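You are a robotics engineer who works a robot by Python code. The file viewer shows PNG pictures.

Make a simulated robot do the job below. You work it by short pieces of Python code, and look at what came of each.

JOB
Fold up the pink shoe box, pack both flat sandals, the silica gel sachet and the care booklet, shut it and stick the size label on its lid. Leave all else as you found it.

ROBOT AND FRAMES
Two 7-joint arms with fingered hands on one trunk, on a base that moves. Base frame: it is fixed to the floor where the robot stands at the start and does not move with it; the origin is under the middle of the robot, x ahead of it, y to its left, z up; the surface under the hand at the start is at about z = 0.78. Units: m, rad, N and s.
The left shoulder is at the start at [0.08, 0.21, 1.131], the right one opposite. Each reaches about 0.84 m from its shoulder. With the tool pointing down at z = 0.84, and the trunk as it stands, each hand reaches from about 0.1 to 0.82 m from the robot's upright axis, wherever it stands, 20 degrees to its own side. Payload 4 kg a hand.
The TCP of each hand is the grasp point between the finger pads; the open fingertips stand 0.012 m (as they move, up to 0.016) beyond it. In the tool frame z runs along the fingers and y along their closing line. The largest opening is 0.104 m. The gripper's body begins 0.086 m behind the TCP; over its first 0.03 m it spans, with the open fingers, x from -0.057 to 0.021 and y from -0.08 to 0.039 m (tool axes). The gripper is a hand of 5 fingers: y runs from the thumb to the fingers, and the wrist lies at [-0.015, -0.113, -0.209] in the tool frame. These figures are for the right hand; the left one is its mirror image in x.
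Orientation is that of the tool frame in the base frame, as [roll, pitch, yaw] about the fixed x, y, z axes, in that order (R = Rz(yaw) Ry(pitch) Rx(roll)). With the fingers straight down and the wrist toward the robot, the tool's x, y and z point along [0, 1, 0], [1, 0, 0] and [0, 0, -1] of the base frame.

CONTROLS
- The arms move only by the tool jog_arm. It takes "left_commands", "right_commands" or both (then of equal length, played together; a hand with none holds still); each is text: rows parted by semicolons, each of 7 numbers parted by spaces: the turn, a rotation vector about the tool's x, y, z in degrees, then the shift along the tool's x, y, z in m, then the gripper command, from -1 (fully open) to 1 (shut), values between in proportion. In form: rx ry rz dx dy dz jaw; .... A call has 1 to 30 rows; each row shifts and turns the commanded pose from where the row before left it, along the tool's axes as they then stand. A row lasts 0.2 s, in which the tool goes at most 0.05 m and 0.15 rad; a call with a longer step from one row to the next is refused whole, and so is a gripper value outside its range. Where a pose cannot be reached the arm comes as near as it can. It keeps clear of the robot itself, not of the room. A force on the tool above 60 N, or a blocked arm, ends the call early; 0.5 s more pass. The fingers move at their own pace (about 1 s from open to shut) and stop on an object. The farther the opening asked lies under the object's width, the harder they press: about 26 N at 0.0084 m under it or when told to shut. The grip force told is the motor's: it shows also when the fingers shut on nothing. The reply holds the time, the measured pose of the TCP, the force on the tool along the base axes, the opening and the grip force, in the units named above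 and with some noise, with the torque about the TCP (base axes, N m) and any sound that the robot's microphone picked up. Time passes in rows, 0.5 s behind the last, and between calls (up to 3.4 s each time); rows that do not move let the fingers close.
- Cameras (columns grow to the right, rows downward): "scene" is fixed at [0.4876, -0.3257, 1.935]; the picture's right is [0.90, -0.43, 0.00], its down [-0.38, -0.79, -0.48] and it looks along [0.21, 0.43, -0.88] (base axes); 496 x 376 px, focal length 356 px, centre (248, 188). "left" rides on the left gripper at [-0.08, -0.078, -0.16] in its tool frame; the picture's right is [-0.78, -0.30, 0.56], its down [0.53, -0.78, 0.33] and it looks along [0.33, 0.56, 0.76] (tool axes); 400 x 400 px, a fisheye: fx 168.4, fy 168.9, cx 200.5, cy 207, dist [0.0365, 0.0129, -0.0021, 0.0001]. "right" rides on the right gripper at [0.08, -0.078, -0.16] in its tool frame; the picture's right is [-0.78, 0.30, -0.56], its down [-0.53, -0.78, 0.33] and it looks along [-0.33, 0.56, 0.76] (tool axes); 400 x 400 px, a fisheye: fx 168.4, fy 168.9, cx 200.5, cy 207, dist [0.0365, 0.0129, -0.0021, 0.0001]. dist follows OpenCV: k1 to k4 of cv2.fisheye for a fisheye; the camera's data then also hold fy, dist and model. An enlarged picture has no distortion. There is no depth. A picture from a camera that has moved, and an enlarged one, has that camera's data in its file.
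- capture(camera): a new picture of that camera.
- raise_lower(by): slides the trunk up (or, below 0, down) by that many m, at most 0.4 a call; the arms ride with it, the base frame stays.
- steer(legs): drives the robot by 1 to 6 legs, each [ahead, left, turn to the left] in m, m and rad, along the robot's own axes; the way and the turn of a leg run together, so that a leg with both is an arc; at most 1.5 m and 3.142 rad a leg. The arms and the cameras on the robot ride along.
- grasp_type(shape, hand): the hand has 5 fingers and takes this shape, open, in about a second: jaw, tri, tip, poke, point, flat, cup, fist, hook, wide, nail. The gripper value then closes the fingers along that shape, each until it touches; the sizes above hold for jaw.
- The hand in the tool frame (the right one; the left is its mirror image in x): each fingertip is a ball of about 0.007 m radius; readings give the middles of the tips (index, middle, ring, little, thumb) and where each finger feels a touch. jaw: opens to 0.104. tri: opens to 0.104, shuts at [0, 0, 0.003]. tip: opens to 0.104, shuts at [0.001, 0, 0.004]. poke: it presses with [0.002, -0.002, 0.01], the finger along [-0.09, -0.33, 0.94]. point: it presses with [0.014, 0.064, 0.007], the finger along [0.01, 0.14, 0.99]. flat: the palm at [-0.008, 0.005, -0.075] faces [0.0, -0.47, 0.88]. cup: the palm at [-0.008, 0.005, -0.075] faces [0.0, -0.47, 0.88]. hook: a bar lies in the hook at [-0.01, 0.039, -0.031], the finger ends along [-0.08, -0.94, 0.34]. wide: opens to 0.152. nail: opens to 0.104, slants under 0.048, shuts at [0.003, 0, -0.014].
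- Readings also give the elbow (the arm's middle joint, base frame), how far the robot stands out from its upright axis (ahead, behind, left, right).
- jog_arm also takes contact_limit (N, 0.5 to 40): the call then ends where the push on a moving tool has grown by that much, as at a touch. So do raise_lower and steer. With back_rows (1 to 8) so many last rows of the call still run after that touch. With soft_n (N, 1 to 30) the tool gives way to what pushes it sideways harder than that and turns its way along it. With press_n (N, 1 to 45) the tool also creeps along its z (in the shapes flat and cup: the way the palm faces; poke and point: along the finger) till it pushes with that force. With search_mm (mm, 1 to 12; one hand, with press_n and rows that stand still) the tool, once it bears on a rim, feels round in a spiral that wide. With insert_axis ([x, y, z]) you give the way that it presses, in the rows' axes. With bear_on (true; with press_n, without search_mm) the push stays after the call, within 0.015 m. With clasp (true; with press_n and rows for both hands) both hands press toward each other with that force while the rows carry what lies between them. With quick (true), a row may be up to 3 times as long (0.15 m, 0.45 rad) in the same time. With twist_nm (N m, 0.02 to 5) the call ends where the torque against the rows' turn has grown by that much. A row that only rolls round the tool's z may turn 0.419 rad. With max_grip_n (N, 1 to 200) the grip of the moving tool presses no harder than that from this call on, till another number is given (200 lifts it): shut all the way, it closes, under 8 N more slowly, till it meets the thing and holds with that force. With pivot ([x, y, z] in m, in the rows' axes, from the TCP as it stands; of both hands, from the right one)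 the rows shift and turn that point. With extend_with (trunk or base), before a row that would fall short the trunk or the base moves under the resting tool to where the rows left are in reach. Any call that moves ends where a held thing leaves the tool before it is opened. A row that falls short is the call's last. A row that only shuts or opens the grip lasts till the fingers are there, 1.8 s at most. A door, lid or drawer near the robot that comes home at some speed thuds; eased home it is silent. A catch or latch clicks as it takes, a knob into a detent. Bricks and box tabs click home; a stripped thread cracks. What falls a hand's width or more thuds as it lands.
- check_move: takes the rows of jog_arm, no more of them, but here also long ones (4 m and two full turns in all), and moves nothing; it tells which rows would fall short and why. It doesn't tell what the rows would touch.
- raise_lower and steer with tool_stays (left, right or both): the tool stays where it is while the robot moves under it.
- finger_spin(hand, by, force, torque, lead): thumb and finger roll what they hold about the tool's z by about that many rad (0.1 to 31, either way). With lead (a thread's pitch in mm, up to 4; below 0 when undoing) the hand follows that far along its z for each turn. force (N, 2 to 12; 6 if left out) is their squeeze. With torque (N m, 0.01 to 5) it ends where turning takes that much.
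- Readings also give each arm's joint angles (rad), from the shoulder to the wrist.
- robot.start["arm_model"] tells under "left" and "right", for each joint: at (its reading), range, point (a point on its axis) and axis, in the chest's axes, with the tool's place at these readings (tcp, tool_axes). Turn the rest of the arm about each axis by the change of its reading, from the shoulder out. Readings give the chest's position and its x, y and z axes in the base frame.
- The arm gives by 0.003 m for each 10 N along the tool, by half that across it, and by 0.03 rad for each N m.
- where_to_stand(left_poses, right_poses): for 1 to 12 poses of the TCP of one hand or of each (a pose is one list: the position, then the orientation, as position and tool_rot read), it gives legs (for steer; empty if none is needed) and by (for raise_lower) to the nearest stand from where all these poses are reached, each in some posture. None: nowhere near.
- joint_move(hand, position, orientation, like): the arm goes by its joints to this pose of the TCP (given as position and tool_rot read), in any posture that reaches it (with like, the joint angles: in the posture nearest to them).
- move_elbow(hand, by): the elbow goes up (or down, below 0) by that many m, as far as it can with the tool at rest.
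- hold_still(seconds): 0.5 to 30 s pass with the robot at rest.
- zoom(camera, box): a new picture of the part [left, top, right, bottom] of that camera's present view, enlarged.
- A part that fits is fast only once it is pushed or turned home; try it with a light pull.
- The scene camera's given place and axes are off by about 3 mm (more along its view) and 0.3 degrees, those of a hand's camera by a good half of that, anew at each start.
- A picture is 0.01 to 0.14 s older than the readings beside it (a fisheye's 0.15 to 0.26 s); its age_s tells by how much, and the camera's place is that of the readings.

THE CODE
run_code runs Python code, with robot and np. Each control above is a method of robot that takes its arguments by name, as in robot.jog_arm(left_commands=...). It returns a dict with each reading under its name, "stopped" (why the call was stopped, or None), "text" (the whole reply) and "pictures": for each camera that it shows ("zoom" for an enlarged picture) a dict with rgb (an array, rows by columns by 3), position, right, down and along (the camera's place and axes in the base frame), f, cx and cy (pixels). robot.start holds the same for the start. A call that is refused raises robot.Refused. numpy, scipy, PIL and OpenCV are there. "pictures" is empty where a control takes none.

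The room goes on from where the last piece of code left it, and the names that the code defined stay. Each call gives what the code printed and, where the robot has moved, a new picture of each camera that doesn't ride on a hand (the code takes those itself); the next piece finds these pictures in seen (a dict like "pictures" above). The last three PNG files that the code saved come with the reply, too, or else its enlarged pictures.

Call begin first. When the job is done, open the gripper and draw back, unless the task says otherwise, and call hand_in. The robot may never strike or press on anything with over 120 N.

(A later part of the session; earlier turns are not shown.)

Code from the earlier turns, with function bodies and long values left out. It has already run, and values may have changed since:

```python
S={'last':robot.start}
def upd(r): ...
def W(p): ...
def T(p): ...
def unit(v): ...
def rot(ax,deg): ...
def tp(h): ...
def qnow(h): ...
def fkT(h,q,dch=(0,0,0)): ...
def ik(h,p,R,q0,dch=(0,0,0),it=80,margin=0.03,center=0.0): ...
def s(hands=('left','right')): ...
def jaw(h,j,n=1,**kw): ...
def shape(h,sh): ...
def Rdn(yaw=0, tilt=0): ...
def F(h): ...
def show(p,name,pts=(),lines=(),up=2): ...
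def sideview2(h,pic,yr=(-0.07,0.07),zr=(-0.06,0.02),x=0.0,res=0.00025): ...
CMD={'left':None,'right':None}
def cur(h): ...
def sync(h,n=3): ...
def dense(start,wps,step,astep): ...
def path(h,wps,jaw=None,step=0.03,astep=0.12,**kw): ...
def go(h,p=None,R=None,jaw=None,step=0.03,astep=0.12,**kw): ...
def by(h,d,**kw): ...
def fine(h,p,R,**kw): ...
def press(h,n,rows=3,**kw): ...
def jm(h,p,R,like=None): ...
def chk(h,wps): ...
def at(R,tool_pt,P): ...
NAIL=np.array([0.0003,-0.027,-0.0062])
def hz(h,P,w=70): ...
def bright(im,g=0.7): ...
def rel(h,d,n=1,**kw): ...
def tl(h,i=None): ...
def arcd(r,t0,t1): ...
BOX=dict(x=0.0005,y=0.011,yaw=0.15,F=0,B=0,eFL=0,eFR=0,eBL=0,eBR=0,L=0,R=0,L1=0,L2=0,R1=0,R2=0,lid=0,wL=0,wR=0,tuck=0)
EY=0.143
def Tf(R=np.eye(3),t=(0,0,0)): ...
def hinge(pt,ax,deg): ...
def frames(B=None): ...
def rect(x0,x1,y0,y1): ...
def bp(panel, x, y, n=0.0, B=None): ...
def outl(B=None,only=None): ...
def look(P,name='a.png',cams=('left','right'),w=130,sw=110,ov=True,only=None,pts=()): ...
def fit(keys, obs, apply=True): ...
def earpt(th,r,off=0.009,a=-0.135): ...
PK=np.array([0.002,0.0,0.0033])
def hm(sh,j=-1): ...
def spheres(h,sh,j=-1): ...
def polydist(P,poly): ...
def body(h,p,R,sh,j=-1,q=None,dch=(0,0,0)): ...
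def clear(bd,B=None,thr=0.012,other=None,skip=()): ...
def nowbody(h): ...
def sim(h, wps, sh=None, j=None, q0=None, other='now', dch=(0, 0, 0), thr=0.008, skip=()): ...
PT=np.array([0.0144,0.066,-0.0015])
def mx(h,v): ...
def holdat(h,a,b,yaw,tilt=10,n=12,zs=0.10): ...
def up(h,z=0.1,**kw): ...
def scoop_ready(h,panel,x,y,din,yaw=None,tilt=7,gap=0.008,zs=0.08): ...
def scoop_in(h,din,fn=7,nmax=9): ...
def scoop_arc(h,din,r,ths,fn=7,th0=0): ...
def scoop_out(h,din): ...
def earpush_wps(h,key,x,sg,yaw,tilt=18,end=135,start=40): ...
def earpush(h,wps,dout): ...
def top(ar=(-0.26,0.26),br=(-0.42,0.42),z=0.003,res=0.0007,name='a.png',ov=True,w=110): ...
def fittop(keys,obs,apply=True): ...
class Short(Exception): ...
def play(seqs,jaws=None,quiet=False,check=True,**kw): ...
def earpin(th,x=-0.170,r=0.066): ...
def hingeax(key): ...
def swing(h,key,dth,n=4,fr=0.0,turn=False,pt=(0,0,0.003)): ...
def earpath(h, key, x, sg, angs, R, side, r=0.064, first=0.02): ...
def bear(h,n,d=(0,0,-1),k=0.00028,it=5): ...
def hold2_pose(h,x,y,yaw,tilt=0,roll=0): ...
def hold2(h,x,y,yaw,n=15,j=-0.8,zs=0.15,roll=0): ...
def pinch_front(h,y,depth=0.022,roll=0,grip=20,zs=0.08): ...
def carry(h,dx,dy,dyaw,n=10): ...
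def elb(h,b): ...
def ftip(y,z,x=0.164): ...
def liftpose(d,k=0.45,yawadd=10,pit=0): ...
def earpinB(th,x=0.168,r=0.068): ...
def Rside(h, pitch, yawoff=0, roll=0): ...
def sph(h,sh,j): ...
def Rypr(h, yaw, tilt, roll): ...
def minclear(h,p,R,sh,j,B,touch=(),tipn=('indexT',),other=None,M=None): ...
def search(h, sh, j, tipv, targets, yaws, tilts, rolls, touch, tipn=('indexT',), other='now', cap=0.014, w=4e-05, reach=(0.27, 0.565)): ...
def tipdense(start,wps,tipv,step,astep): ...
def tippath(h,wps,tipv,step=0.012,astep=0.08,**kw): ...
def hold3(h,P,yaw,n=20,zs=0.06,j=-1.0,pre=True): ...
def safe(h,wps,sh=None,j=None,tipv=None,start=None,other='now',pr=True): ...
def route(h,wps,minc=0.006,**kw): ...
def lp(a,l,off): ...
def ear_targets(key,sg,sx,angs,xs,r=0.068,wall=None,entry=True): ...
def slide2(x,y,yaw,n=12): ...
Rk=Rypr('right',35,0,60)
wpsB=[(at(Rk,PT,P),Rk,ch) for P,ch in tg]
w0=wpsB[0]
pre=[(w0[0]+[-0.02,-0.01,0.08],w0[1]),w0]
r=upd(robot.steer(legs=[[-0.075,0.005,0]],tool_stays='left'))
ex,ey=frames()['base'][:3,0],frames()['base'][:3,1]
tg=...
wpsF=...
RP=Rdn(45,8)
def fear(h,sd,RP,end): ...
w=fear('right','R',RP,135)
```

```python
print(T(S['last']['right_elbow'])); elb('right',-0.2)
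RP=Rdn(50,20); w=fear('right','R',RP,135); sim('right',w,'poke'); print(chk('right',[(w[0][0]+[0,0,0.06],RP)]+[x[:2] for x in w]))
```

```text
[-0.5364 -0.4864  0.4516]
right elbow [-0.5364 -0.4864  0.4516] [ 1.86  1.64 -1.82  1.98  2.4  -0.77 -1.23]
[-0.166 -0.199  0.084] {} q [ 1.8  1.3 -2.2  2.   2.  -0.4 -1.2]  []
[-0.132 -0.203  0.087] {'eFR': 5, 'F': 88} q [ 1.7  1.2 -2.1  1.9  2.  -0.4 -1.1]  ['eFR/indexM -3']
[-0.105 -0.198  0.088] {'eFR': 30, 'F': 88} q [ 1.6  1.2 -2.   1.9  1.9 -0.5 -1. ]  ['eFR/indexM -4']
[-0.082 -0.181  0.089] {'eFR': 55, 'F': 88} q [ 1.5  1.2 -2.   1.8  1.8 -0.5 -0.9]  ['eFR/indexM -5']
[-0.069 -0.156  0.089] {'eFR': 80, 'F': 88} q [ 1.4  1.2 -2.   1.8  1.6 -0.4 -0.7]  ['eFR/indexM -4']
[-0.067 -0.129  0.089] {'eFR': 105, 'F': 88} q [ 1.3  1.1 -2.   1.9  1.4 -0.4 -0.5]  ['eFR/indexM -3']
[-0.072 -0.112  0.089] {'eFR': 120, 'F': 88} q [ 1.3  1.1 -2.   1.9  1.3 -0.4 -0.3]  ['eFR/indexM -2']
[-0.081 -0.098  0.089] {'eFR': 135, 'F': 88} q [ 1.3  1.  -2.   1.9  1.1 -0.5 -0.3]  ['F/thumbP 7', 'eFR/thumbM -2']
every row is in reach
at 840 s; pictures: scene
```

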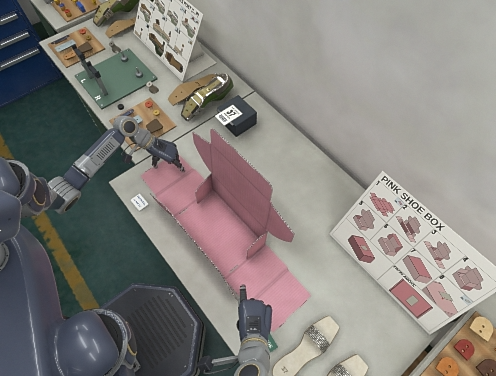

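```python
def postures(h,p,R,n=40,dch=(0,0,0),seed=0):
    rs=np.random.RandomState(seed); out=[]
    for i in range(n):
        q0=np.array([rs.uniform(-0.5,1.8),rs.uniform(0,1.6),rs.uniform(-2.3,0.5),rs.uniform(0.8,2.3),rs.uniform(-1.5,2.6),rs.uniform(-1.9,0.3),rs.uniform(-2.5,2)])
        q,e1,e2=ik(h,np.array(p,float),R,q0,dch,it=40)
        if e1<0.001 and e2<0.01 and all(np.abs(q-o).max()>0.25 for o in out): out.append(q)
    out.sort(key=lambda q:fkT(h,q,dch)[2][3][2])
    for q in out: print(q.round(2),'elbow',fkT(h,q,dch)[2][3].round(2))
    return out
postures('right',w[0][0]+[0,0,0.06],RP); print(); o=postures('right',w[-1][0],RP)
```

```text
[ 0.35 -0.02  0.34  2.15  1.07 -1.85 -1.08] elbow [-0.46 -0.19  0.13]
[ 0.05 -0.02  0.63  2.15  1.07 -1.85 -1.08] elbow [-0.46 -0.19  0.13]
[ 1.05 -0.02 -0.35  2.15  1.05 -1.87 -1.09] elbow [-0.46 -0.19  0.13]
[ 1.45 -0.03 -0.74  2.15  1.05 -1.88 -1.09] elbow [-0.45 -0.19  0.13]
[ 1.83 -0.05 -1.12  2.15  1.03 -1.9  -1.11] elbow [-0.45 -0.18  0.13]
[ 1.84  1.31 -2.02  2.15  1.86 -0.54 -0.94] elbow [-0.53 -0.49  0.36]
[-0.24  1.65  2.22  2.15 -0.98 -1.95 -2.87] elbow [-0.15 -0.12  0.46]
[ 1.62  1.67 -2.24  2.15 -0.29  0.22  1.39] elbow [-0.46 -0.5   0.47]
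[ 1.54  1.76 -2.31  2.15  0.29  0.22  0.87] elbow [-0.44 -0.5   0.49]
[ 1.32  1.94 -2.52  2.15 -2.03 -0.42 -2.97] elbow [-0.38 -0.48  0.55]
[ 1.31  1.95 -2.54  2.15  1.13  0.43  0.15] elbow [-0.38 -0.47  0.55]

[-0.18  0.    0.33  1.92  0.82 -1.34 -0.96] elbow [-0.46 -0.2   0.12]
[ 0.31  0.   -0.16  1.92  0.82 -1.34 -0.96] elbow [-0.46 -0.2   0.12]
[ 0.8   0.   -0.64  1.92  0.82 -1.34 -0.96] elbow [-0.46 -0.2   0.12]
[ 1.21  0.   -1.06  1.92  0.82 -1.34 -0.96] elbow [-0.46 -0.2   0.12]
[ 1.52  0.01 -1.37  1.92  0.83 -1.34 -0.96] elbow [-0.46 -0.21  0.12]
[ 1.83 -0.29 -1.47  1.92  0.64 -1.54 -1.18] elbow [-0.43 -0.12  0.14]
[ 1.5   0.6  -1.79  1.92  1.07 -0.85 -0.58] elbow [-0.44 -0.38  0.18]
[ 1.22  1.2  -2.07  1.92  1.   -0.28  0.04] elbow [-0.35 -0.48  0.33]
[ 1.19  1.25 -2.1   1.92 -2.23  0.23 -2.97] elbow [-0.34 -0.48  0.34]
[ 1.1   1.39 -2.19  1.92  0.28 -0.13  0.93] elbow [-0.32 -0.48  0.38]
[ 1.07  1.43 -2.22  1.92 -0.07 -0.13  1.32] elbow [-0.31 -0.48  0.39]
[ 1.04  1.46 -2.25  1.92 -0.39 -0.14  1.66] elbow [-0.3  -0.47  0.41]
[ 0.96  1.56 -2.33  1.92  2.28  0.21 -0.9 ] elbow [-0.28 -0.46  0.43]
[ 0.77  1.72 -2.53  1.92  2.03  0.43 -0.46] elbow [-0.23 -0.42  0.49]
at 840 s; pictures: none, as the robot has not moved
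```

```python
RP=Rdn(62,20); w=fear('right','R',RP,132); sim('right',w,'poke'); print(chk('right',[(w[0][0]+[0,0,0.06],RP)]+[x[:2] for x in w]))
go('right',w[0][0]+[0,0,0.06],RP); shape('right','poke'); fine('right',*w[0][:2],step=0.015)
for x in w[1:]:
    go('right',*x[:2],step=0.01); print(x[2],F('right').round(1),qnow('right').round(1))
    if np.linalg.norm(F('right'))>6: break
path('right',[w[-2][:2],(w[-3][0]-ey*0.015,RP),(w[-4][0]-ey*0.03+[0,0,0.02],RP),(w[-4][0]-ey*0.06+[0,0,0.06],RP)],step=0.012)
BOX.update(eFR=92,F=88); look(bp('base',0.0,-0.1,0.05),cams=('scene','right'),w=150,sw=130);
```

```text
[-0.166 -0.199  0.084] {} q [ 1.7  1.2 -2.1  1.9  2.  -0.7 -1.3]  []
[-0.132 -0.203  0.087] {'eFR': 5, 'F': 88} q [ 1.7  1.1 -2.   1.8  2.  -0.8 -1.3]  ['eFR/indexM -2']
[-0.104 -0.197  0.088] {'eFR': 30, 'F': 88} q [ 1.6  1.1 -1.9  1.8  1.9 -0.8 -1.2]  ['eFR/indexM -4']
[-0.082 -0.181  0.089] {'eFR': 55, 'F': 88} q [ 1.5  1.  -1.8  1.7  1.8 -0.8 -1.1]  ['eFR/indexM -5']
[-0.069 -0.156  0.089] {'eFR': 80, 'F': 88} q [ 1.4  0.9 -1.7  1.7  1.7 -0.8 -1. ]  ['eFR/indexM -5']
[-0.067 -0.128  0.089] {'eFR': 105, 'F': 88} q [ 1.3  0.9 -1.7  1.7  1.6 -0.8 -0.9]  ['eFR/indexM -3']
[-0.072 -0.112  0.089] {'eFR': 120, 'F': 88} q [ 1.3  0.9 -1.7  1.8  1.5 -0.8 -0.9]  ['eFR/indexM -3']
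[-0.078 -0.101  0.089] {'eFR': 132, 'F': 88} q [ 1.3  0.8 -1.7  1.8  1.5 -0.8 -0.8]  ['eFR/indexM -2']
every row is in reach
{'eFR': 5, 'F': 88} [-1.   0.1  0.3] [ 1.6  1.3 -2.1  1.8  2.2 -0.6 -1.4]
{'eFR': 30, 'F': 88} [-1.2 -1.6 -0.2] [ 1.5  1.3 -2.   1.8  2.2 -0.6 -1.4]
{'eFR': 55, 'F': 88} [-1.8 -2.3  0.8] [ 1.4  1.3 -2.   1.7  2.2 -0.6 -1.3]
{'eFR': 80, 'F': 88} [-3.  -3.2  2.3] [ 1.3  1.3 -2.   1.7  2.2 -0.5 -1.2]
{'eFR': 105, 'F': 88} [-1.3 -0.8  2. ] [ 1.2  1.3 -2.   1.7  2.2 -0.4 -1.2]
{'eFR': 120, 'F': 88} [-1.6  0.2  0.8] [ 1.2  1.3 -2.1  1.8  2.2 -0.3 -1.1]
{'eFR': 132, 'F': 88} [-1.8  0.2 -0.1] [ 1.1  1.3 -2.1  1.8  2.2 -0.3 -1.1]
at 871 s; pictures: scene, a.png
```

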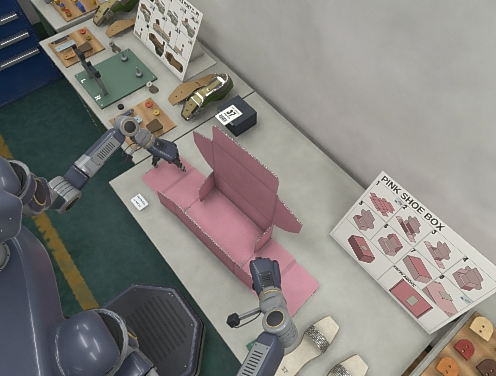

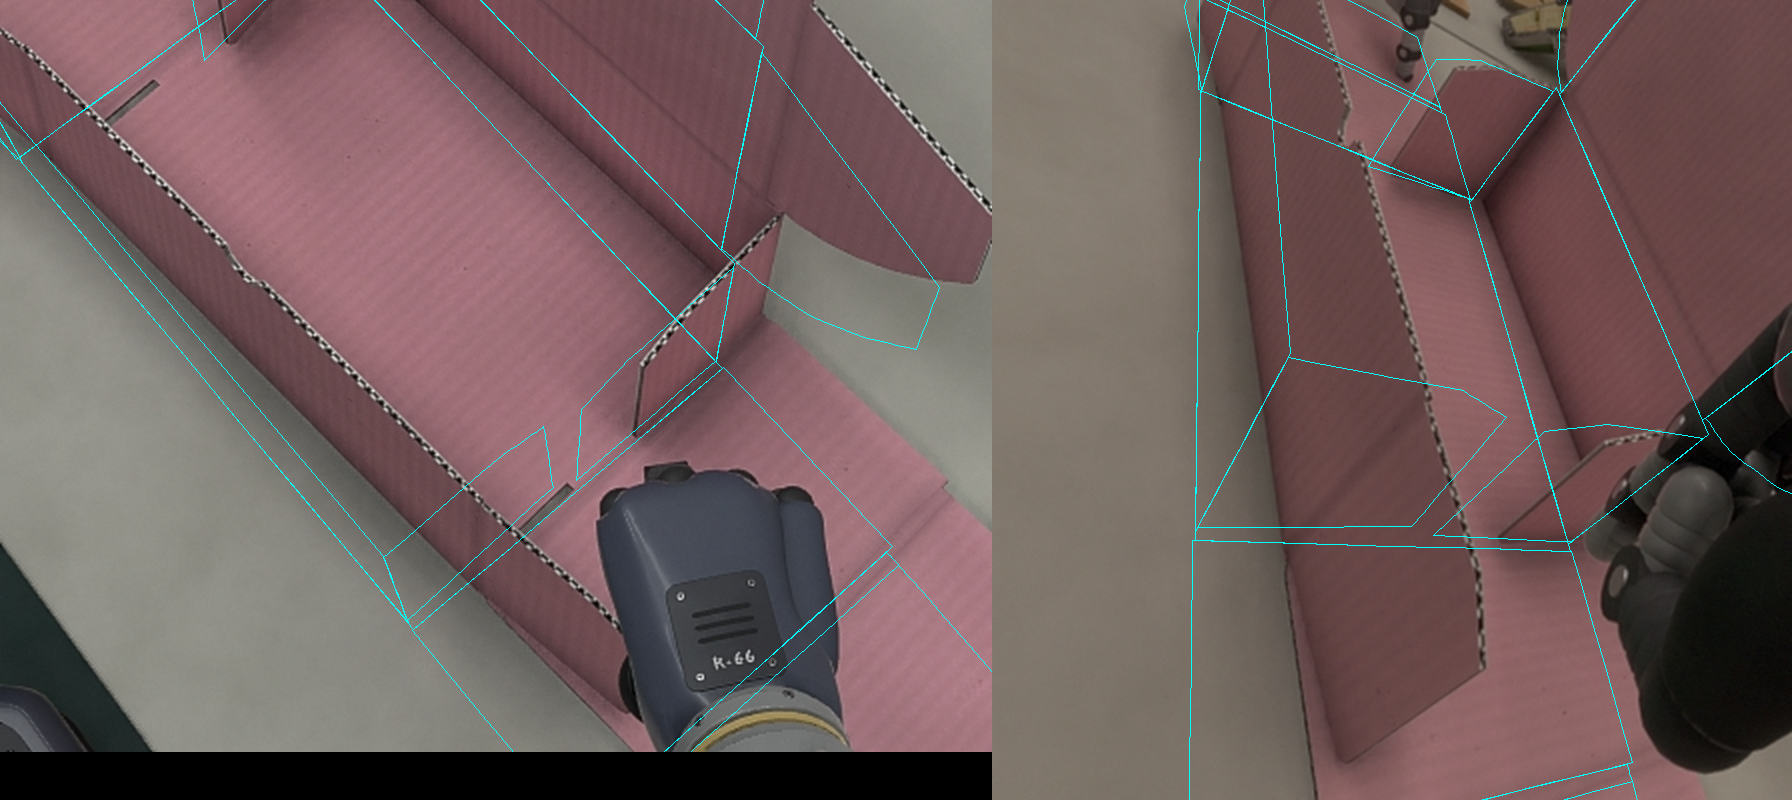

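```python
BOX.update(eFR=5,F=98)
fit(['x','y','yaw','B','F','eFR'],[('scene','base',-0.029,0.14,157,82),('scene','base',-0.029,-0.14,572,487),('scene','eBR',0.179,-0.228,643,364),('scene','R',0.0905,-0.256,948,484),('scene','B',0.1985,-0.143,781,214),('scene','F',-0.197,0.011,228,247),('scene','F',-0.197,-0.011,261,284),('right','eFR',-0.179,-0.228,1483,666),('right','eFR',-0.0925,-0.228,1345,765),('right','F',-0.197,-0.011,1360,145)])
ex,ey=frames()['base'][:3,0],frames()['base'][:3,1]
RH=Rdn(45,30); P=bp('R2',0.0,-0.31); PH=at(RH,PK,P+[0,0,0.0085])
route('right',[(PH+[0,0,0.13],RH),(PH+[0,0,0.03],RH)]); fine('right',PH+[0,0,0.002],RH,step=0.012); print(bear('right',8)); press('left',8,rows=5)
slide2(-0.032,0.008,0.5)
up('right',0.14); up('left',0.15)
look(bp('base',0.0,-0.02,0.05),cams=('scene','right'),w=170,sw=170);
```

```text
{'x': np.float64(-0.0218), 'y': np.float64(0.0074), 'yaw': np.float64(5.5138), 'B': np.float64(87.5654), 'F': np.float64(94.2118), 'eFR': np.float64(6.0223)} resid [ 2.  1. -1.  1. -2.  1.  1. -0.  1. -2. -2. -0. -0. -3.  1.  2. -1.  0. -1. -1.]
clear: ['43 eFR/indexT', '31 R2/indexT']
  !! right off by [ 0.0053 -0.0018  0.0009] 0.005 F [-0.3 -0.2  0.9]
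[0.1 0.5 6.2]
[-2.7 -0.   8. ] [ 3.9  1.  10.5]
  !! right off by [-0.0031 -0.0008 -0.0071] 0.006 F [-0.5 -0.2 -0.8]
at 903 s; pictures: scene, a.png
```

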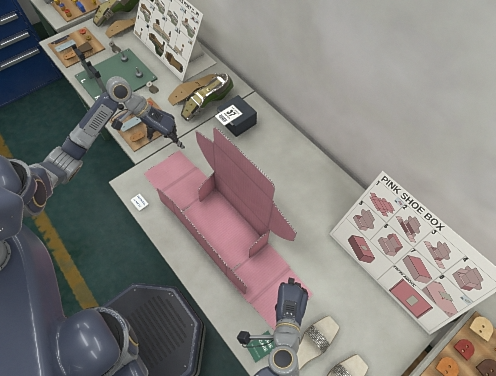

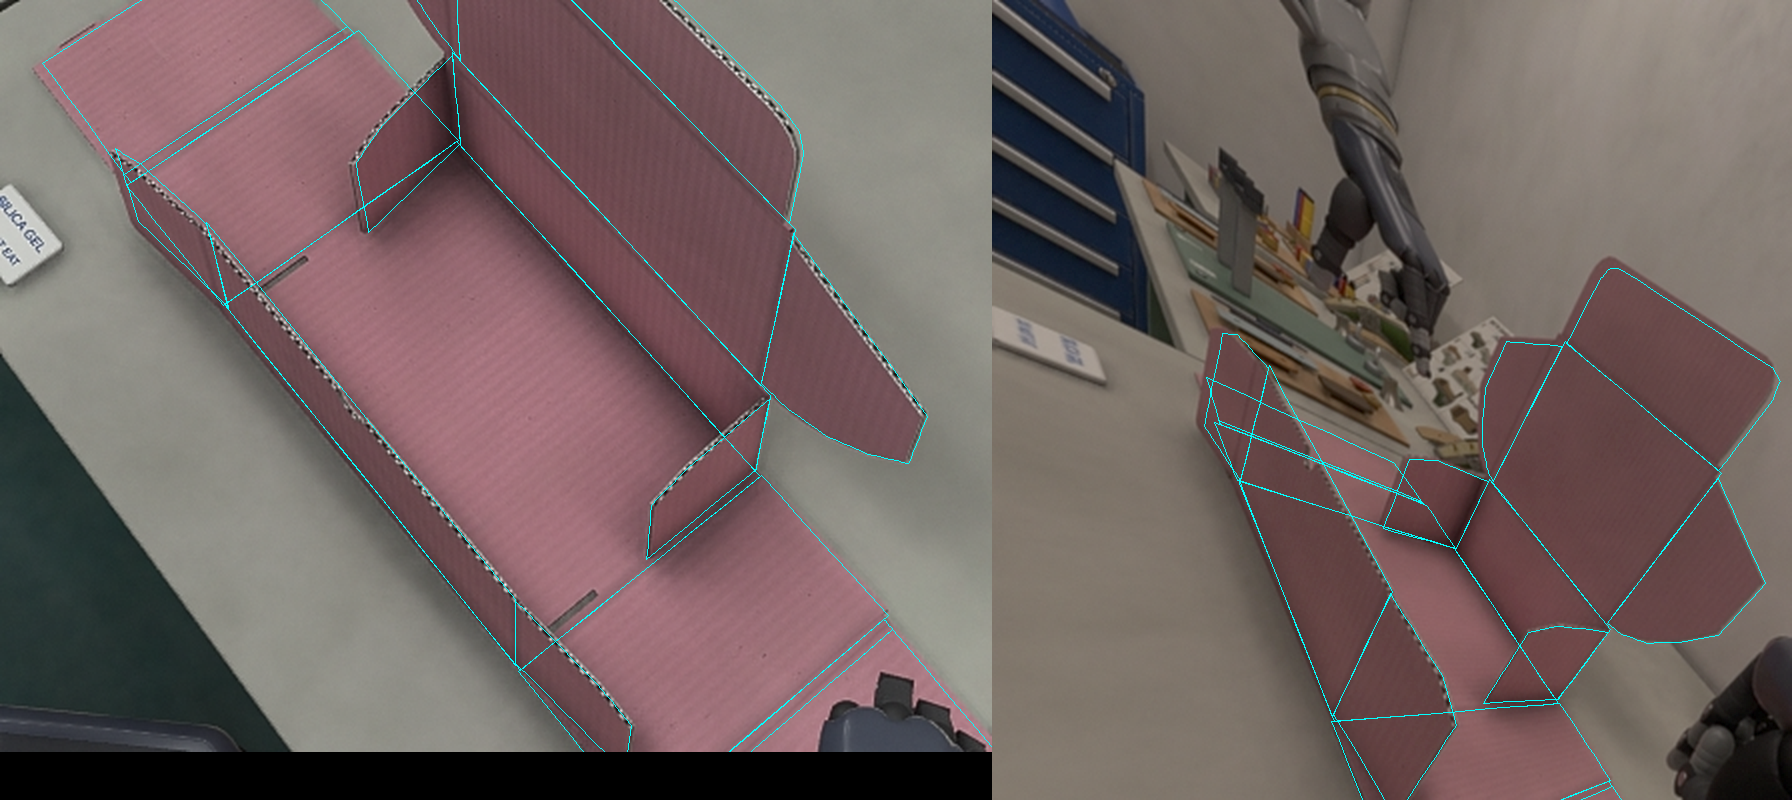

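```python
BOX.update(x=-0.0338,y=0.0085,yaw=0.9); ex,ey=frames()['base'][:3,0],frames()['base'][:3,1]
r=upd(robot.steer(legs=[[-0.03,0.0,0]])); r=upd(robot.raise_lower(by=0.03)); CMD.update(left=None,right=None); print(T(r['chest position']))
route('right',[([-0.04,-0.27,0.18],Rdn(50,15))]); elb('right',-0.1)
route('left',[([-0.1,0.16,0.2],Rdn(-20,0))])
pinch_front('left',0.015,depth=0.022,roll=-15,grip=25,zs=0.08)
print(bear('left',4)); swing('left','F',-6.5,3,fr=6,turn=True); print(bear('left',13))
BOX['F']=87.5; look(bp('base',-0.05,-0.1,0.05),cams=('scene','right'),w=150,sw=130);
```

```text
[-0.544   0.0039  0.4553]
clear: ['84 wR/middleP']
right elbow [-0.4281 -0.4813  0.339 ] [ 1.38  1.17 -1.54  1.56  1.85 -0.93 -0.91]
clear: ['73 wL/indexT']
left pinch [ 0.1 -0.8  0.8] 25.0
[ 0.4 -0.6  4.8]
ang 93 r 0.082 Frad 5.8 M 0.01 Fax -2.5 
ang 92 r 0.081 Frad 6.1 M 0.00 Fax -0.4 
ang 88 r 0.082 Frad 7.1 M -0.01 Fax -1.1 
[-1.  -2.1 12.1]
at 935 s; pictures: scene, a.png
```

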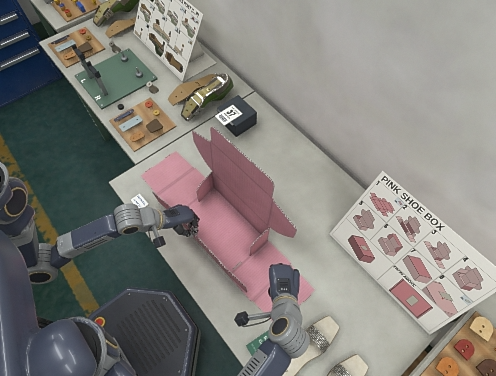

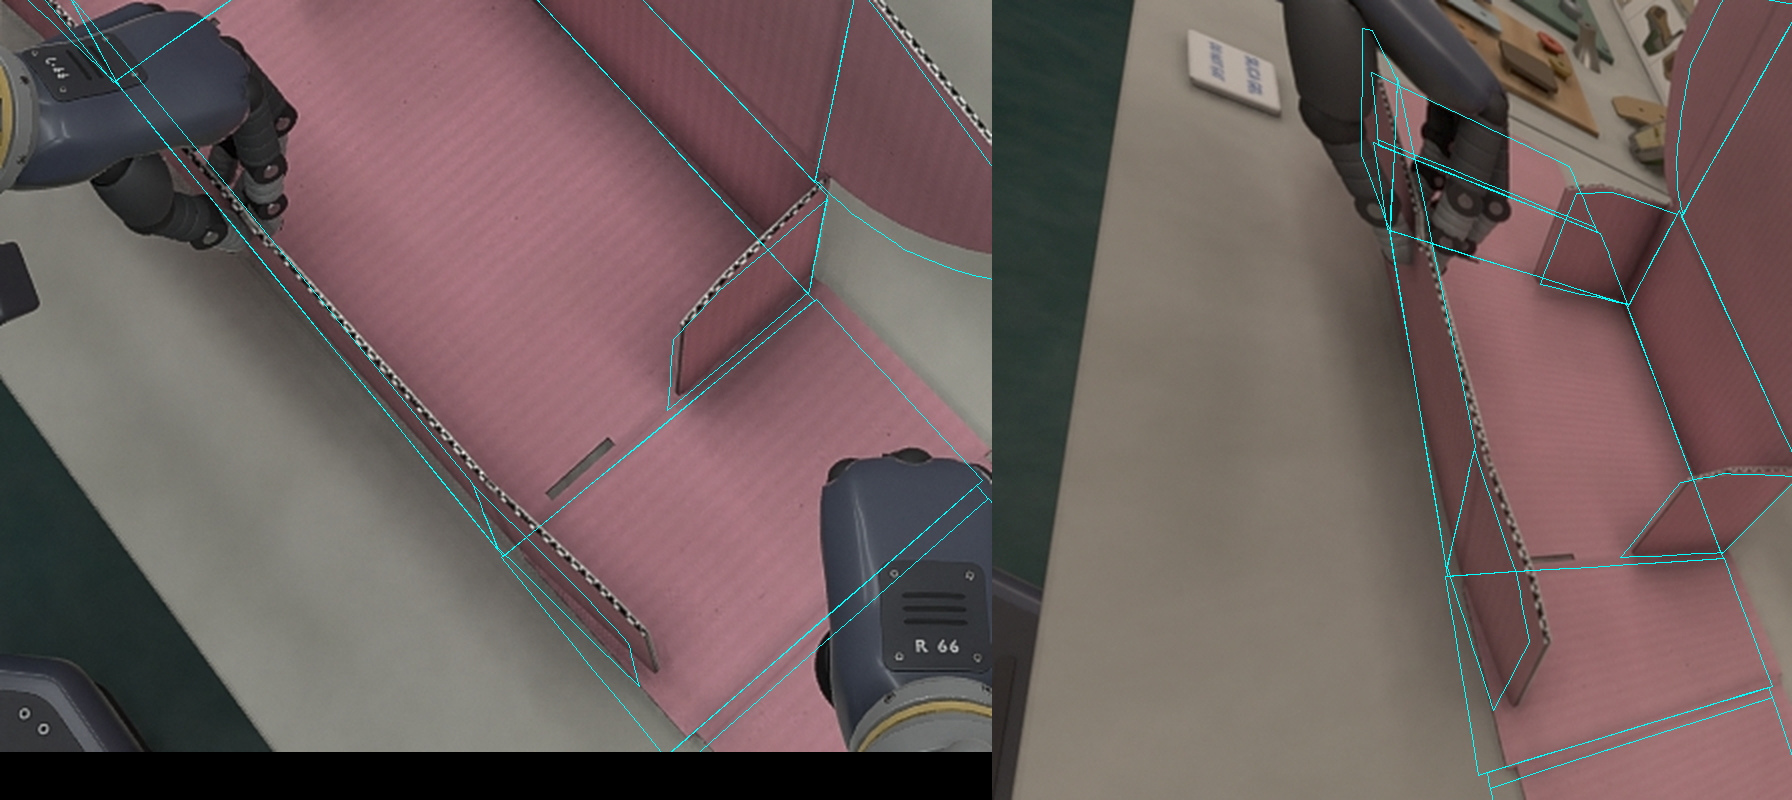

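```python
fit(['x','y','yaw','F','eFR'],[('scene','base',-0.029,-0.14,612,440),('scene','base',-0.066,-0.14,548,496),('scene','eBR',0.179,-0.228,682,325),('scene','R',0.0905,-0.256,990,450),('scene','B',0.1985,-0.143,826,180),('scene','F',-0.197,-0.011,283,262),('scene','eFR',-0.179,-0.228,648,633),('right','eFR',-0.179,-0.228,1548,642),('right','eBL',0.179,0.228,1566,189),('right','base',-0.029,-0.14,1573,556)])
ex,ey=frames()['base'][:3,0],frames()['base'][:3,1]
RP=Rdn(60,18); w=fear('right','R',RP,132); sim('right',[w[0],w[-1]],'poke')
route('right',[(w[0][0]+[0,0,0.06],RP)]); fine('right',*w[0][:2],step=0.015)
for x in w[1:]:
    go('right',*x[:2],step=0.01); print(x[2],F('right').round(1),F('left').round(1))
    if np.linalg.norm(F('right'))>4: break
BOX.update(x[2]); look(bp('base',-0.05,-0.1,0.05),cams=('scene','right'),w=150,sw=130);
```

```text
{'x': np.float64(-0.0345), 'y': np.float64(0.0105), 'yaw': np.float64(3.8186), 'F': np.float64(86.1764), 'eFR': np.float64(4.9352)} resid [ 0.  5.  1.  5. -0. -1.  2.  1.  2. -5. -8. -9. -1.  3.  3.  1. -0. -1.  0.  2.]
[-0.131 -0.207  0.086] {} q [ 1.6  0.8 -1.8  1.7  1.7 -1.  -1.2]  []
[-0.065 -0.1    0.089] {'eFR': 132, 'F': 88} q [ 1.2  0.7 -1.6  1.6  1.4 -0.9 -0.9]  ['eFR/indexM -2']
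clear: ['36 eFR/indexT']
{'eFR': 5, 'F': 88} [ 0.1 -0.1  0.4] [ 0.  -0.7 13.8]
{'eFR': 30, 'F': 88} [-0.7 -0.6 -0.4] [-0.5 -1.7 12.6]
{'eFR': 55, 'F': 88} [-0.4 -0.2 -0.4] [-0.5 -1.2 11.9]
{'eFR': 80, 'F': 88} [-0.  -0.8  0.7] [-0.1 -1.4 13.8]
{'eFR': 105, 'F': 88} [ 0.7 -1.2 -0.3] [-1.  -1.2 12.4]
{'eFR': 120, 'F': 88} [ 0.8 -0.4  0.3] [-0.9 -1.9 12. ]
{'eFR': 132, 'F': 88} [-0.2 -1.2  0.3] [-1.1 -1.5 11.6]
at 947 s; pictures: scene, a.png
```

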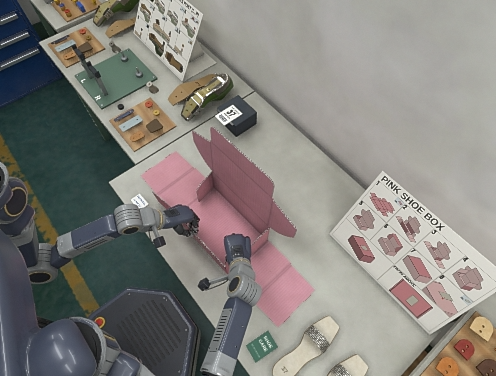

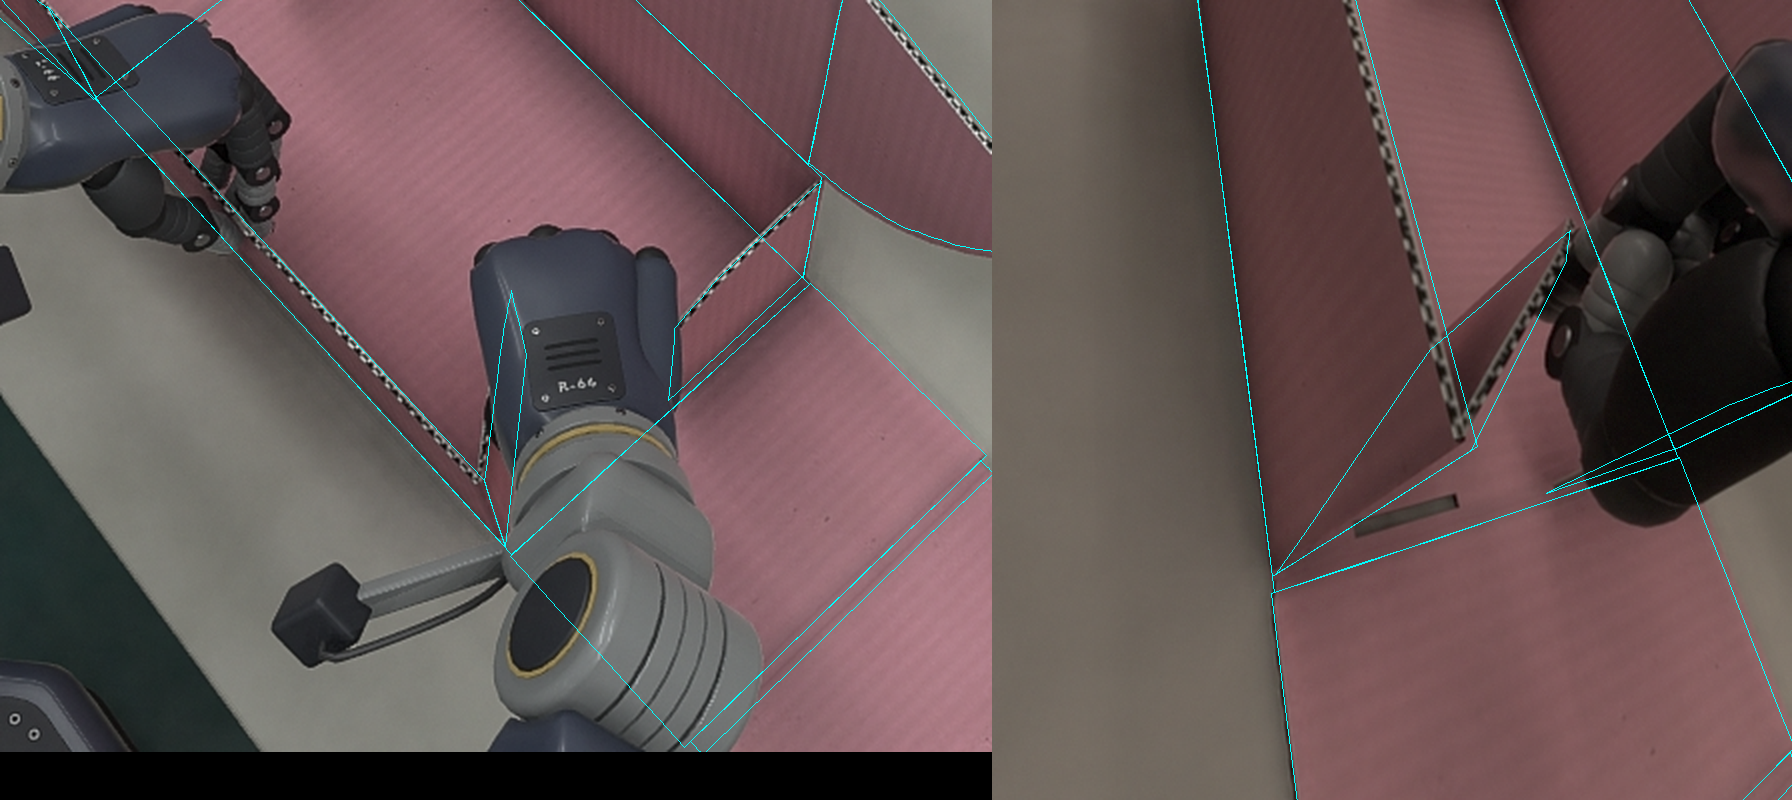

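```python
path('right',[w[-2][:2],(w[-3][0]-ey*0.015,RP),(w[-4][0]-ey*0.03+[0,0,0.02],RP),(w[-4][0]-ey*0.04+[0,0,0.08],RP)],step=0.012)
BOX.update(eFR=93,F=86)
jaw('left',0.2); up('left',0.09); route('left',[([-0.12,0.26,0.18],Rdn(-45,15))])
route('right',[([-0.11,-0.1,0.19],Rdn(20,0))])
pinch_front('right',-0.03,depth=0.022,roll=15,grip=25,zs=0.08); print(bear('right',13))
shape('left','poke')
look(bp('base',-0.03,0.03,0.05),cams=('scene','left'),w=150,sw=150);
```

```text
!! left off by [-0.0013  0.001  -0.006 ] 0.011 F [-0.2  0.7  1.1]
clear: ['50 F/thumbT']
clear: ['62 eFR/indexT']
  !! right off by [0.0003 0.0048 0.0017] 0.005 F [-0.  -0.2  0.9]
right pinch [ 0.5 -0.  -0.3] 25.5
[-0.1 -1.8 14. ]
at 977 s; pictures: scene, a.png
```

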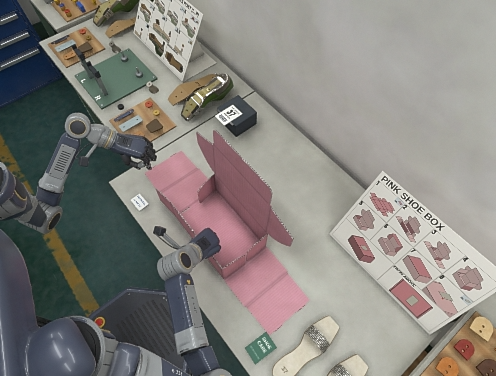

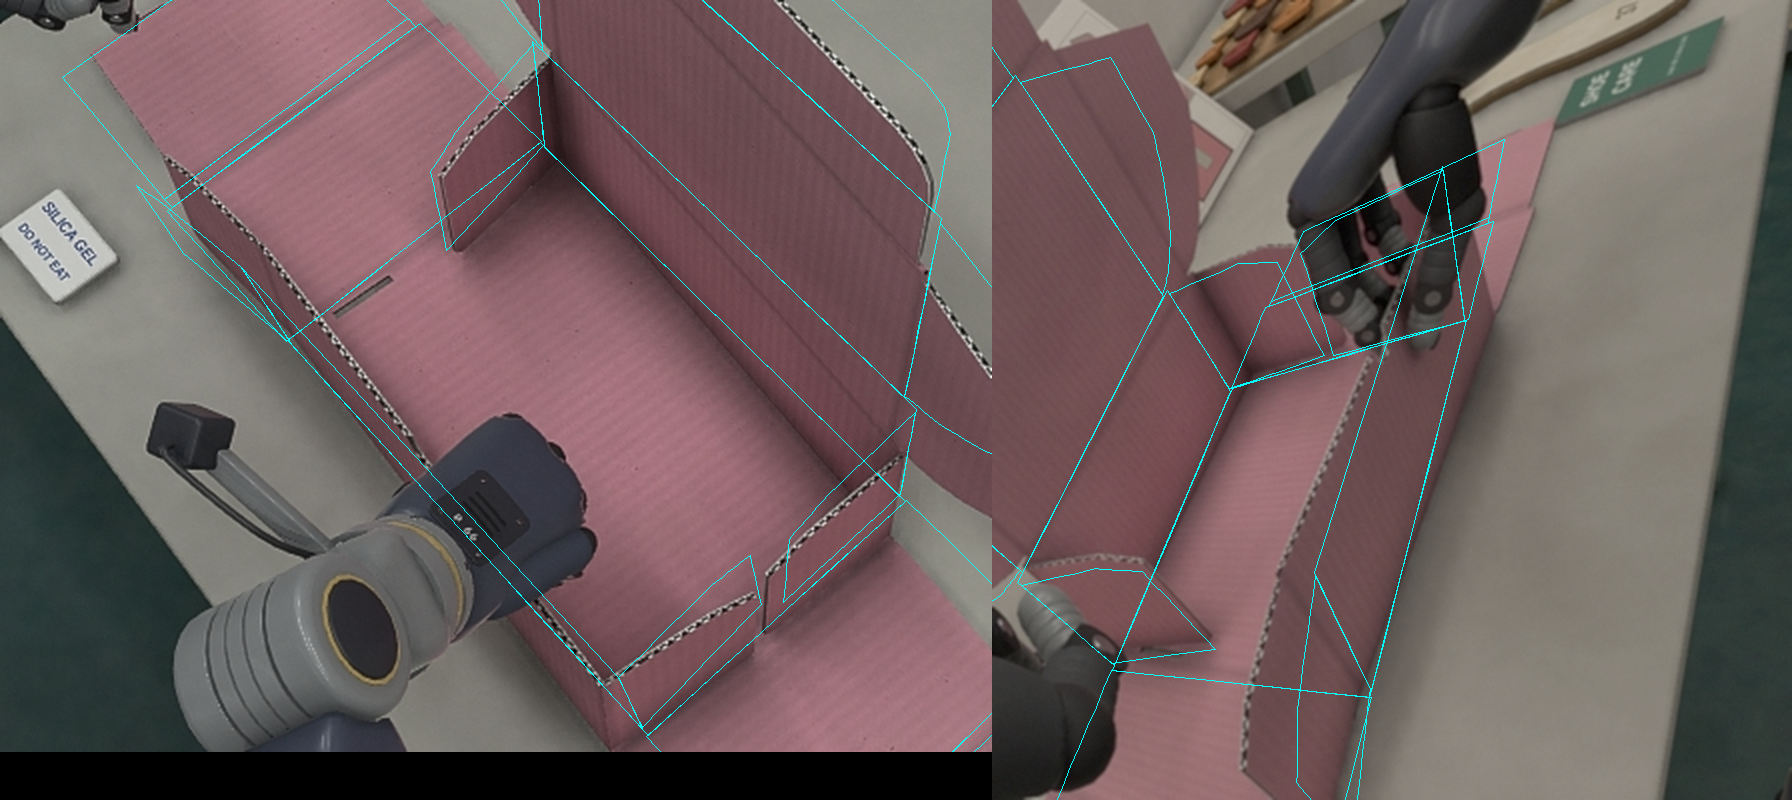

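```python
BOX.update(yaw=-0.5)
fit(['x','y','yaw','F','eFL','eFR','B'],[('scene','base',-0.029,0.14,391,279),('scene','base',-0.066,0.14,335,316),('scene','L2',-0.083,0.3685,93,57),('scene','eBR',0.179,-0.228,768,573),('scene','B',0.1985,-0.143,902,457),('scene','B',0.1985,0.143,549,58),('scene','F',-0.197,-0.143,602,683),('scene','eFR',-0.179,-0.228,756,595),('scene','eFL',-0.179,0.228,164,157),('left','eFL',-0.179,0.228,1244,768),('scene','lid',0.3725,-0.135,923,263)])
if BOX['F']>88: swing('right','F',87-BOX['F'],2,fr=12,turn=True); BOX['F']=87
ex,ey=frames()['base'][:3,0],frames()['base'][:3,1]
RP=Rdn(-55,18); w=fear('left','L',RP,136); sim('left',[w[0],w[-1]],'poke')
route('left',[(w[0][0]+[0,0,0.06],RP)]); fine('left',*w[0][:2],step=0.015)
for x in w[1:]:
    go('left',*x[:2],step=0.01); print(x[2],F('left').round(1),F('right').round(1))
    if np.linalg.norm(F('left'))>4: break
BOX.update(x[2]); look(bp('base',-0.05,0.1,0.05),cams=('scene','left'),w=150,sw=130);
```

```text
{'x': np.float64(-0.0417), 'y': np.float64(0.0051), 'yaw': np.float64(-0.4784), 'F': np.float64(91.8441), 'eFL': np.float64(-5.4129), 'eFR': np.float64(86.4417), 'B': np.float64(88.3391)} resid [ 0.  1.  0.  3. -2. -1. -2.  2.  1. -5.  1. -4.  1.  1. -0.  0.  3.  1. -0.  6.  2.  6.]
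ang 91 r 0.082 Frad 13.0 M 0.11 Fax 0.0 
ang 89 r 0.082 Frad 11.1 M 0.06 Fax -0.3 
[-0.161  0.213  0.086] {} q [ 1.3  0.  -0.7  1.8  1.  -1.7 -1.4]  []
[-0.081  0.11   0.089] {'eFL': 136, 'F': 88} q [ 0.9  0.2 -0.9  1.7  0.9 -1.3 -1. ]  ['eFL/indexM -1']
clear: ['37 eFL/indexT']
{'eFL': 5, 'F': 88} [0.  0.5 0.7] [ 0.6 -0.4 10.5]
{'eFL': 30, 'F': 88} [-0.2  0.   0. ] [ 0.3  0.9 10.2]
{'eFL': 55, 'F': 88} [-0.1  1.2 -0.4] [1.4 0.6 9.6]
{'eFL': 80, 'F': 88} [-0.3  1.3  0.4] [ 0.1  0.5 10.3]
{'eFL': 105, 'F': 88} [-0.5  0.8 -0.3] [ 0.2 -1.7 10.1]
{'eFL': 120, 'F': 88} [ 1.  -0.1 -0.7] [-1.6 -0.6 10. ]
{'eFL': 136, 'F': 88} [1.3 1.2 0.7] [-0.6 -1.8 10.3]
at 991 s; pictures: scene, a.png
```

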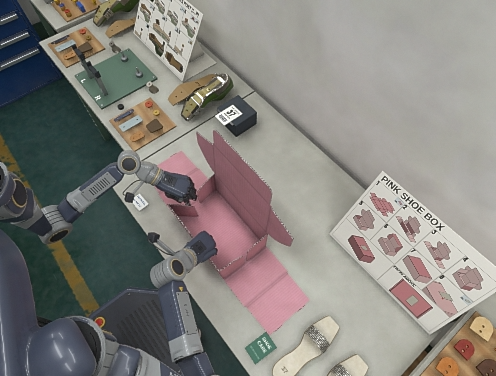

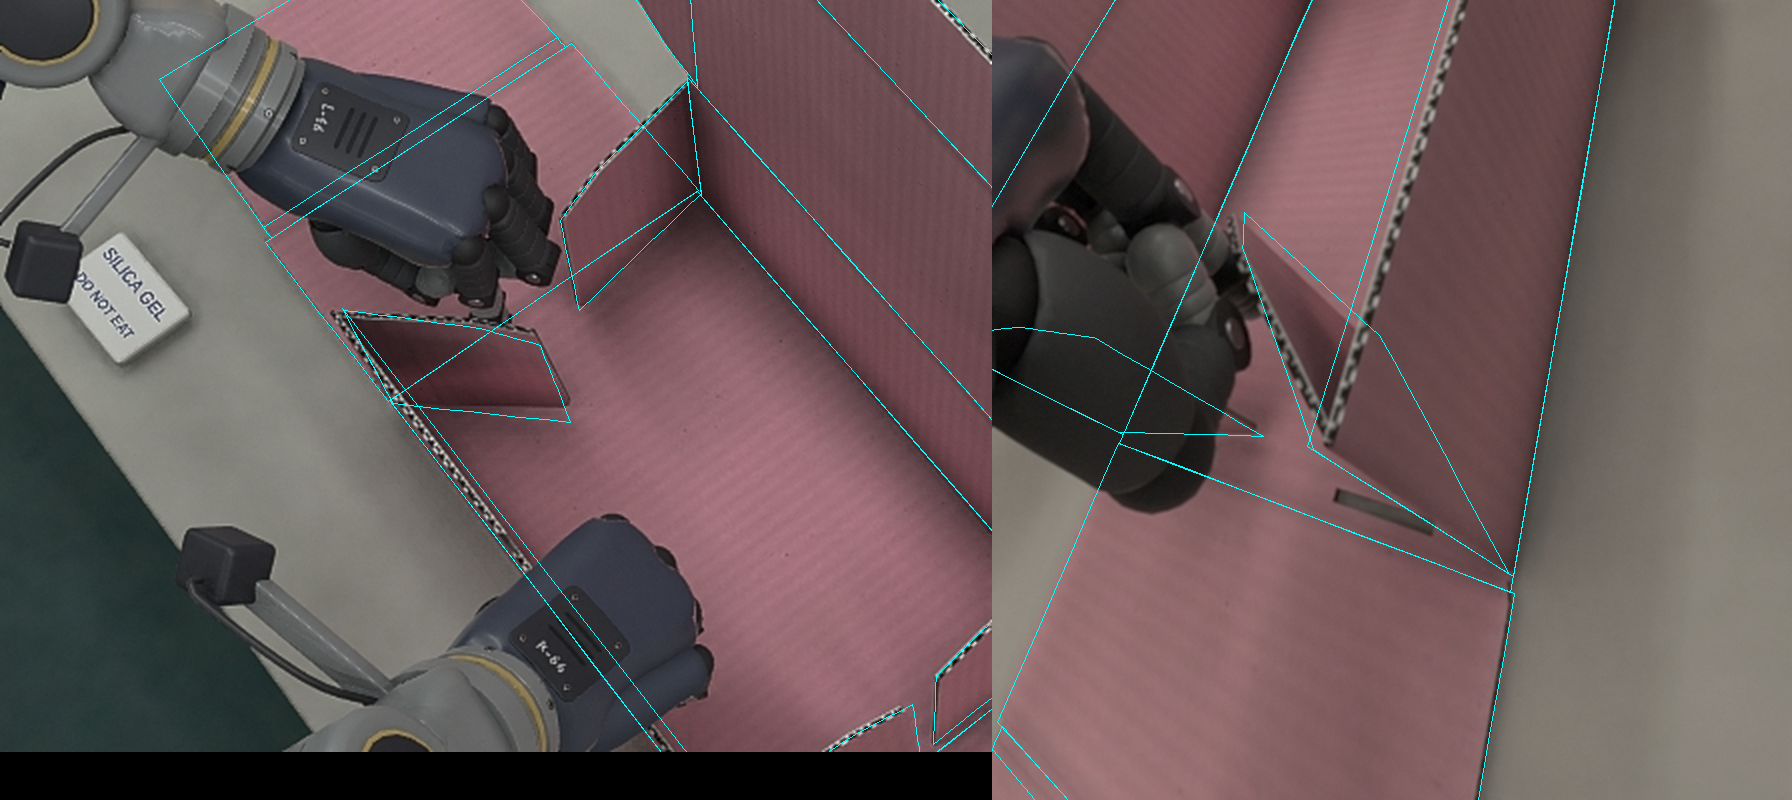

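```python
path('left',[w[-2][:2],(w[-3][0]+ey*0.015,RP),(w[-4][0]+ey*0.03+[0,0,0.02],RP),(w[-4][0]+ey*0.04+[0,0,0.09],RP)],step=0.012)
BOX.update(eFL=88,F=86)
swing('right','F',3,2,fr=8,turn=True); jaw('right',0.2); BOX['F']=89; up('right',0.09)
route('right',[([-0.06,-0.3,0.17],Rdn(60,10))]); route('left',[([-0.08,0.28,0.2],Rdn(-55,15))])
look(bp('base',0.0,0.0,0.05),cams=('scene','right'),w=150,sw=150);
```

```text
ang 89 r 0.082 Frad 9.2 M 0.00 Fax -0.2 
ang 92 r 0.082 Frad 8.5 M 0.04 Fax 0.4 
clear: ['51 F/thumbT']
clear: ['84 wL/littleP']
at 1004 s; pictures: scene, a.png
```

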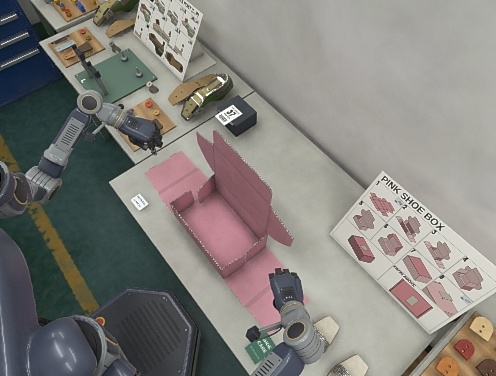

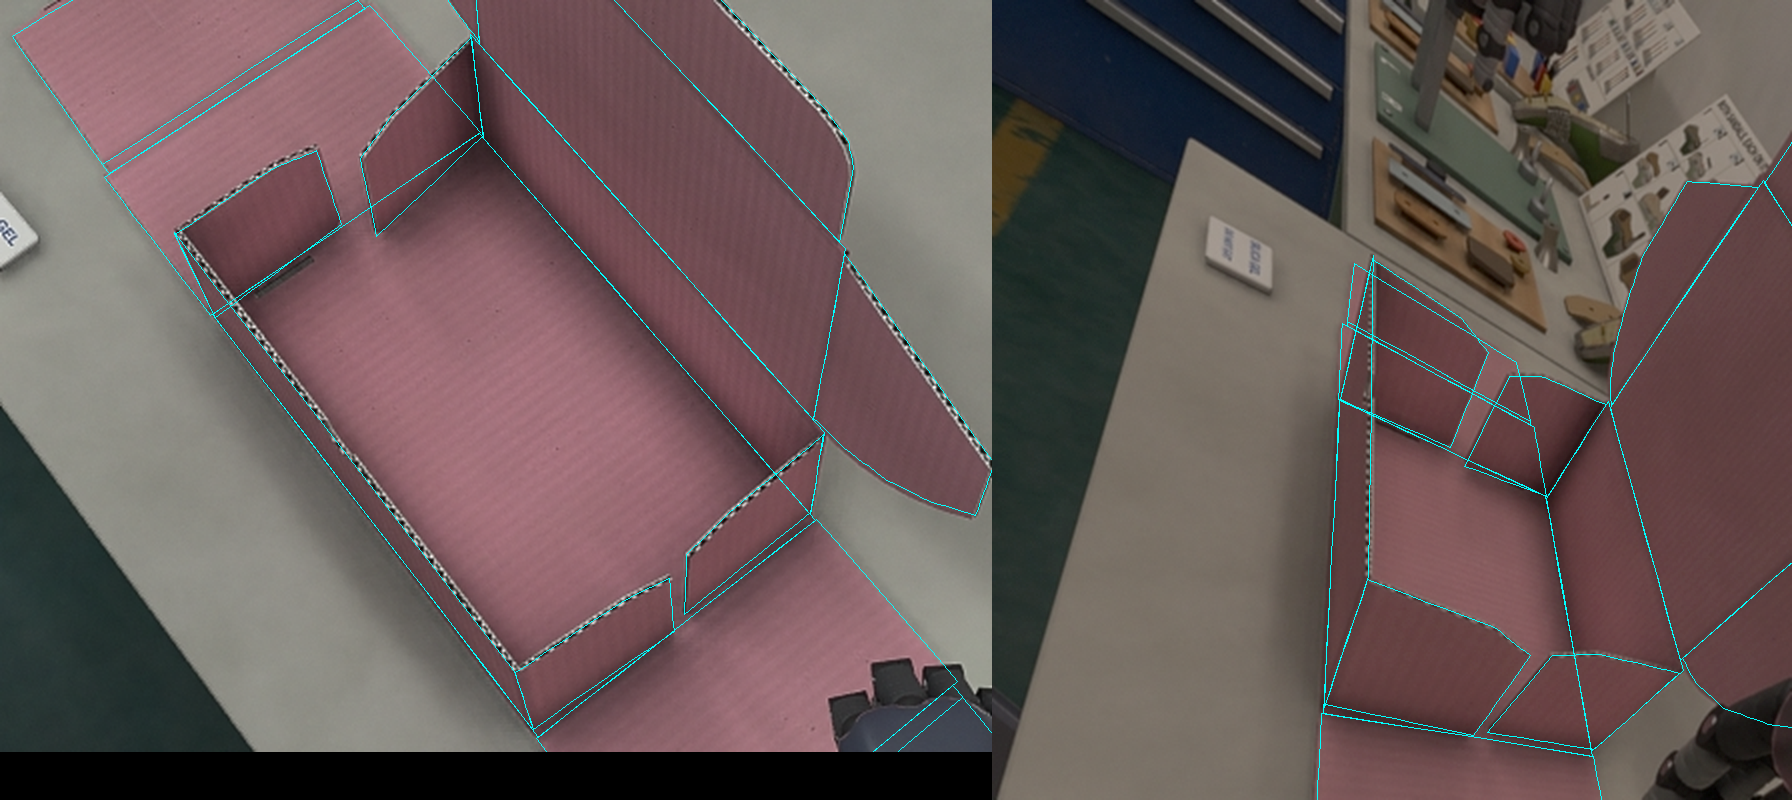

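```python
ex,ey=frames()['base'][:3,0],frames()['base'][:3,1]
P=bp('base',-0.005,0.05); RL=Rdn(-65,5); PL=at(RL,mx('left',PK),P+[0,0,0.009])
sim('left',[(PL+[0,0,0.14],RL),(PL,RL)],'poke',thr=0.025)
safe('left',[(PL+[0,0,0.15],RL),(PL+[0,0,0.02],RL)])
holdat('left',P[0],P[1],-65,5,n=20,zs=0.14)
scoop_ready('right','R2',0.0,-0.3685,ey,yaw=80,zs=0.10)
ok=scoop_in('right',ey,fn=6.0)
def chain_arc(h,key,ths,fn=4.5,rmin=0.195):
    o,ax=hingeax(key); th=0
    for t1 in ths:
        p,R=tp(h); c=p+R@mx(h,NAIL); v=c-o; v-=ax*(v@ax); rad=unit(v); r_=np.linalg.norm(v); f=F(h)
        corr=np.clip((f@rad-fn)*0.0005,-0.002,0.0015) if th>0 else 0
        if r_<rmin: corr=max(corr,0)
        rel(h,rot(ax,t1-th)@v-v+rad*corr,3); th=t1; f=F(h)
        print(t1,'r %.4f Frad %.1f Ftan %.1f'%(r_,f@rad,-f@np.cross(ax,rad)),(S['last'].get(h+'_touch') or [None]*5)[4])
        if not S['last'].get(h+'_touch'): print('lost'); return False
    return True
if ok: chain_arc('right','R',[1.5,3,5,7,10,13,16,20,24,28,32])
BOX.update(R=28,R1=5,R2=5); look(bp('base',0,-0.26,0.06),cams=('scene','right'),w=150,sw=130);
```

```text
[-0.045  0.056  0.154]  q [ 0.6  0.8 -1.2  1.6  1.1 -1.2 -0.5]  []
[-0.045  0.056  0.014]  q [ 0.7  0.6 -1.2  1.3  1.1 -1.  -0.8]  ['base/indexT 1', 'eFL/wrist 23', 'eBL/palm 20', 'table/indexT 4']
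clear: ['42 lid/palm', '21 base/indexT']
left tcp [-0.0445  0.0589  0.0138] tip [-0.0468  0.0585  0.0108] F [-2.4 -3.4 19.1] touch [[-0.0048, 0.0024, 0.0092], None, None, None, None]
right tcp [-0.0396 -0.343  -0.0036] tip [-0.0458 -0.3745  0.0078] F [-0.6 -0.6  3.4] touch [None, None, None, None, [-0.0012, -0.034, -0.0067]]
in 3 right tcp [-0.0402 -0.3356 -0.0023] tip [-0.0468 -0.3679  0.0087] F [ 0.2 -6.6  0.8] touch [None, None, None, None, [0.0049, -0.0294, -0.0065]]
1.5 r 0.2208 Frad 4.1 Ftan -0.1 [0.0066, -0.0258, -0.0087]
3 r 0.2188 Frad 1.4 Ftan -0.6 [0.0071, -0.0273, -0.0062]
5 r 0.2187 Frad 0.4 Ftan 0.1 None
lost
at 1024 s; pictures: scene, a.png
```

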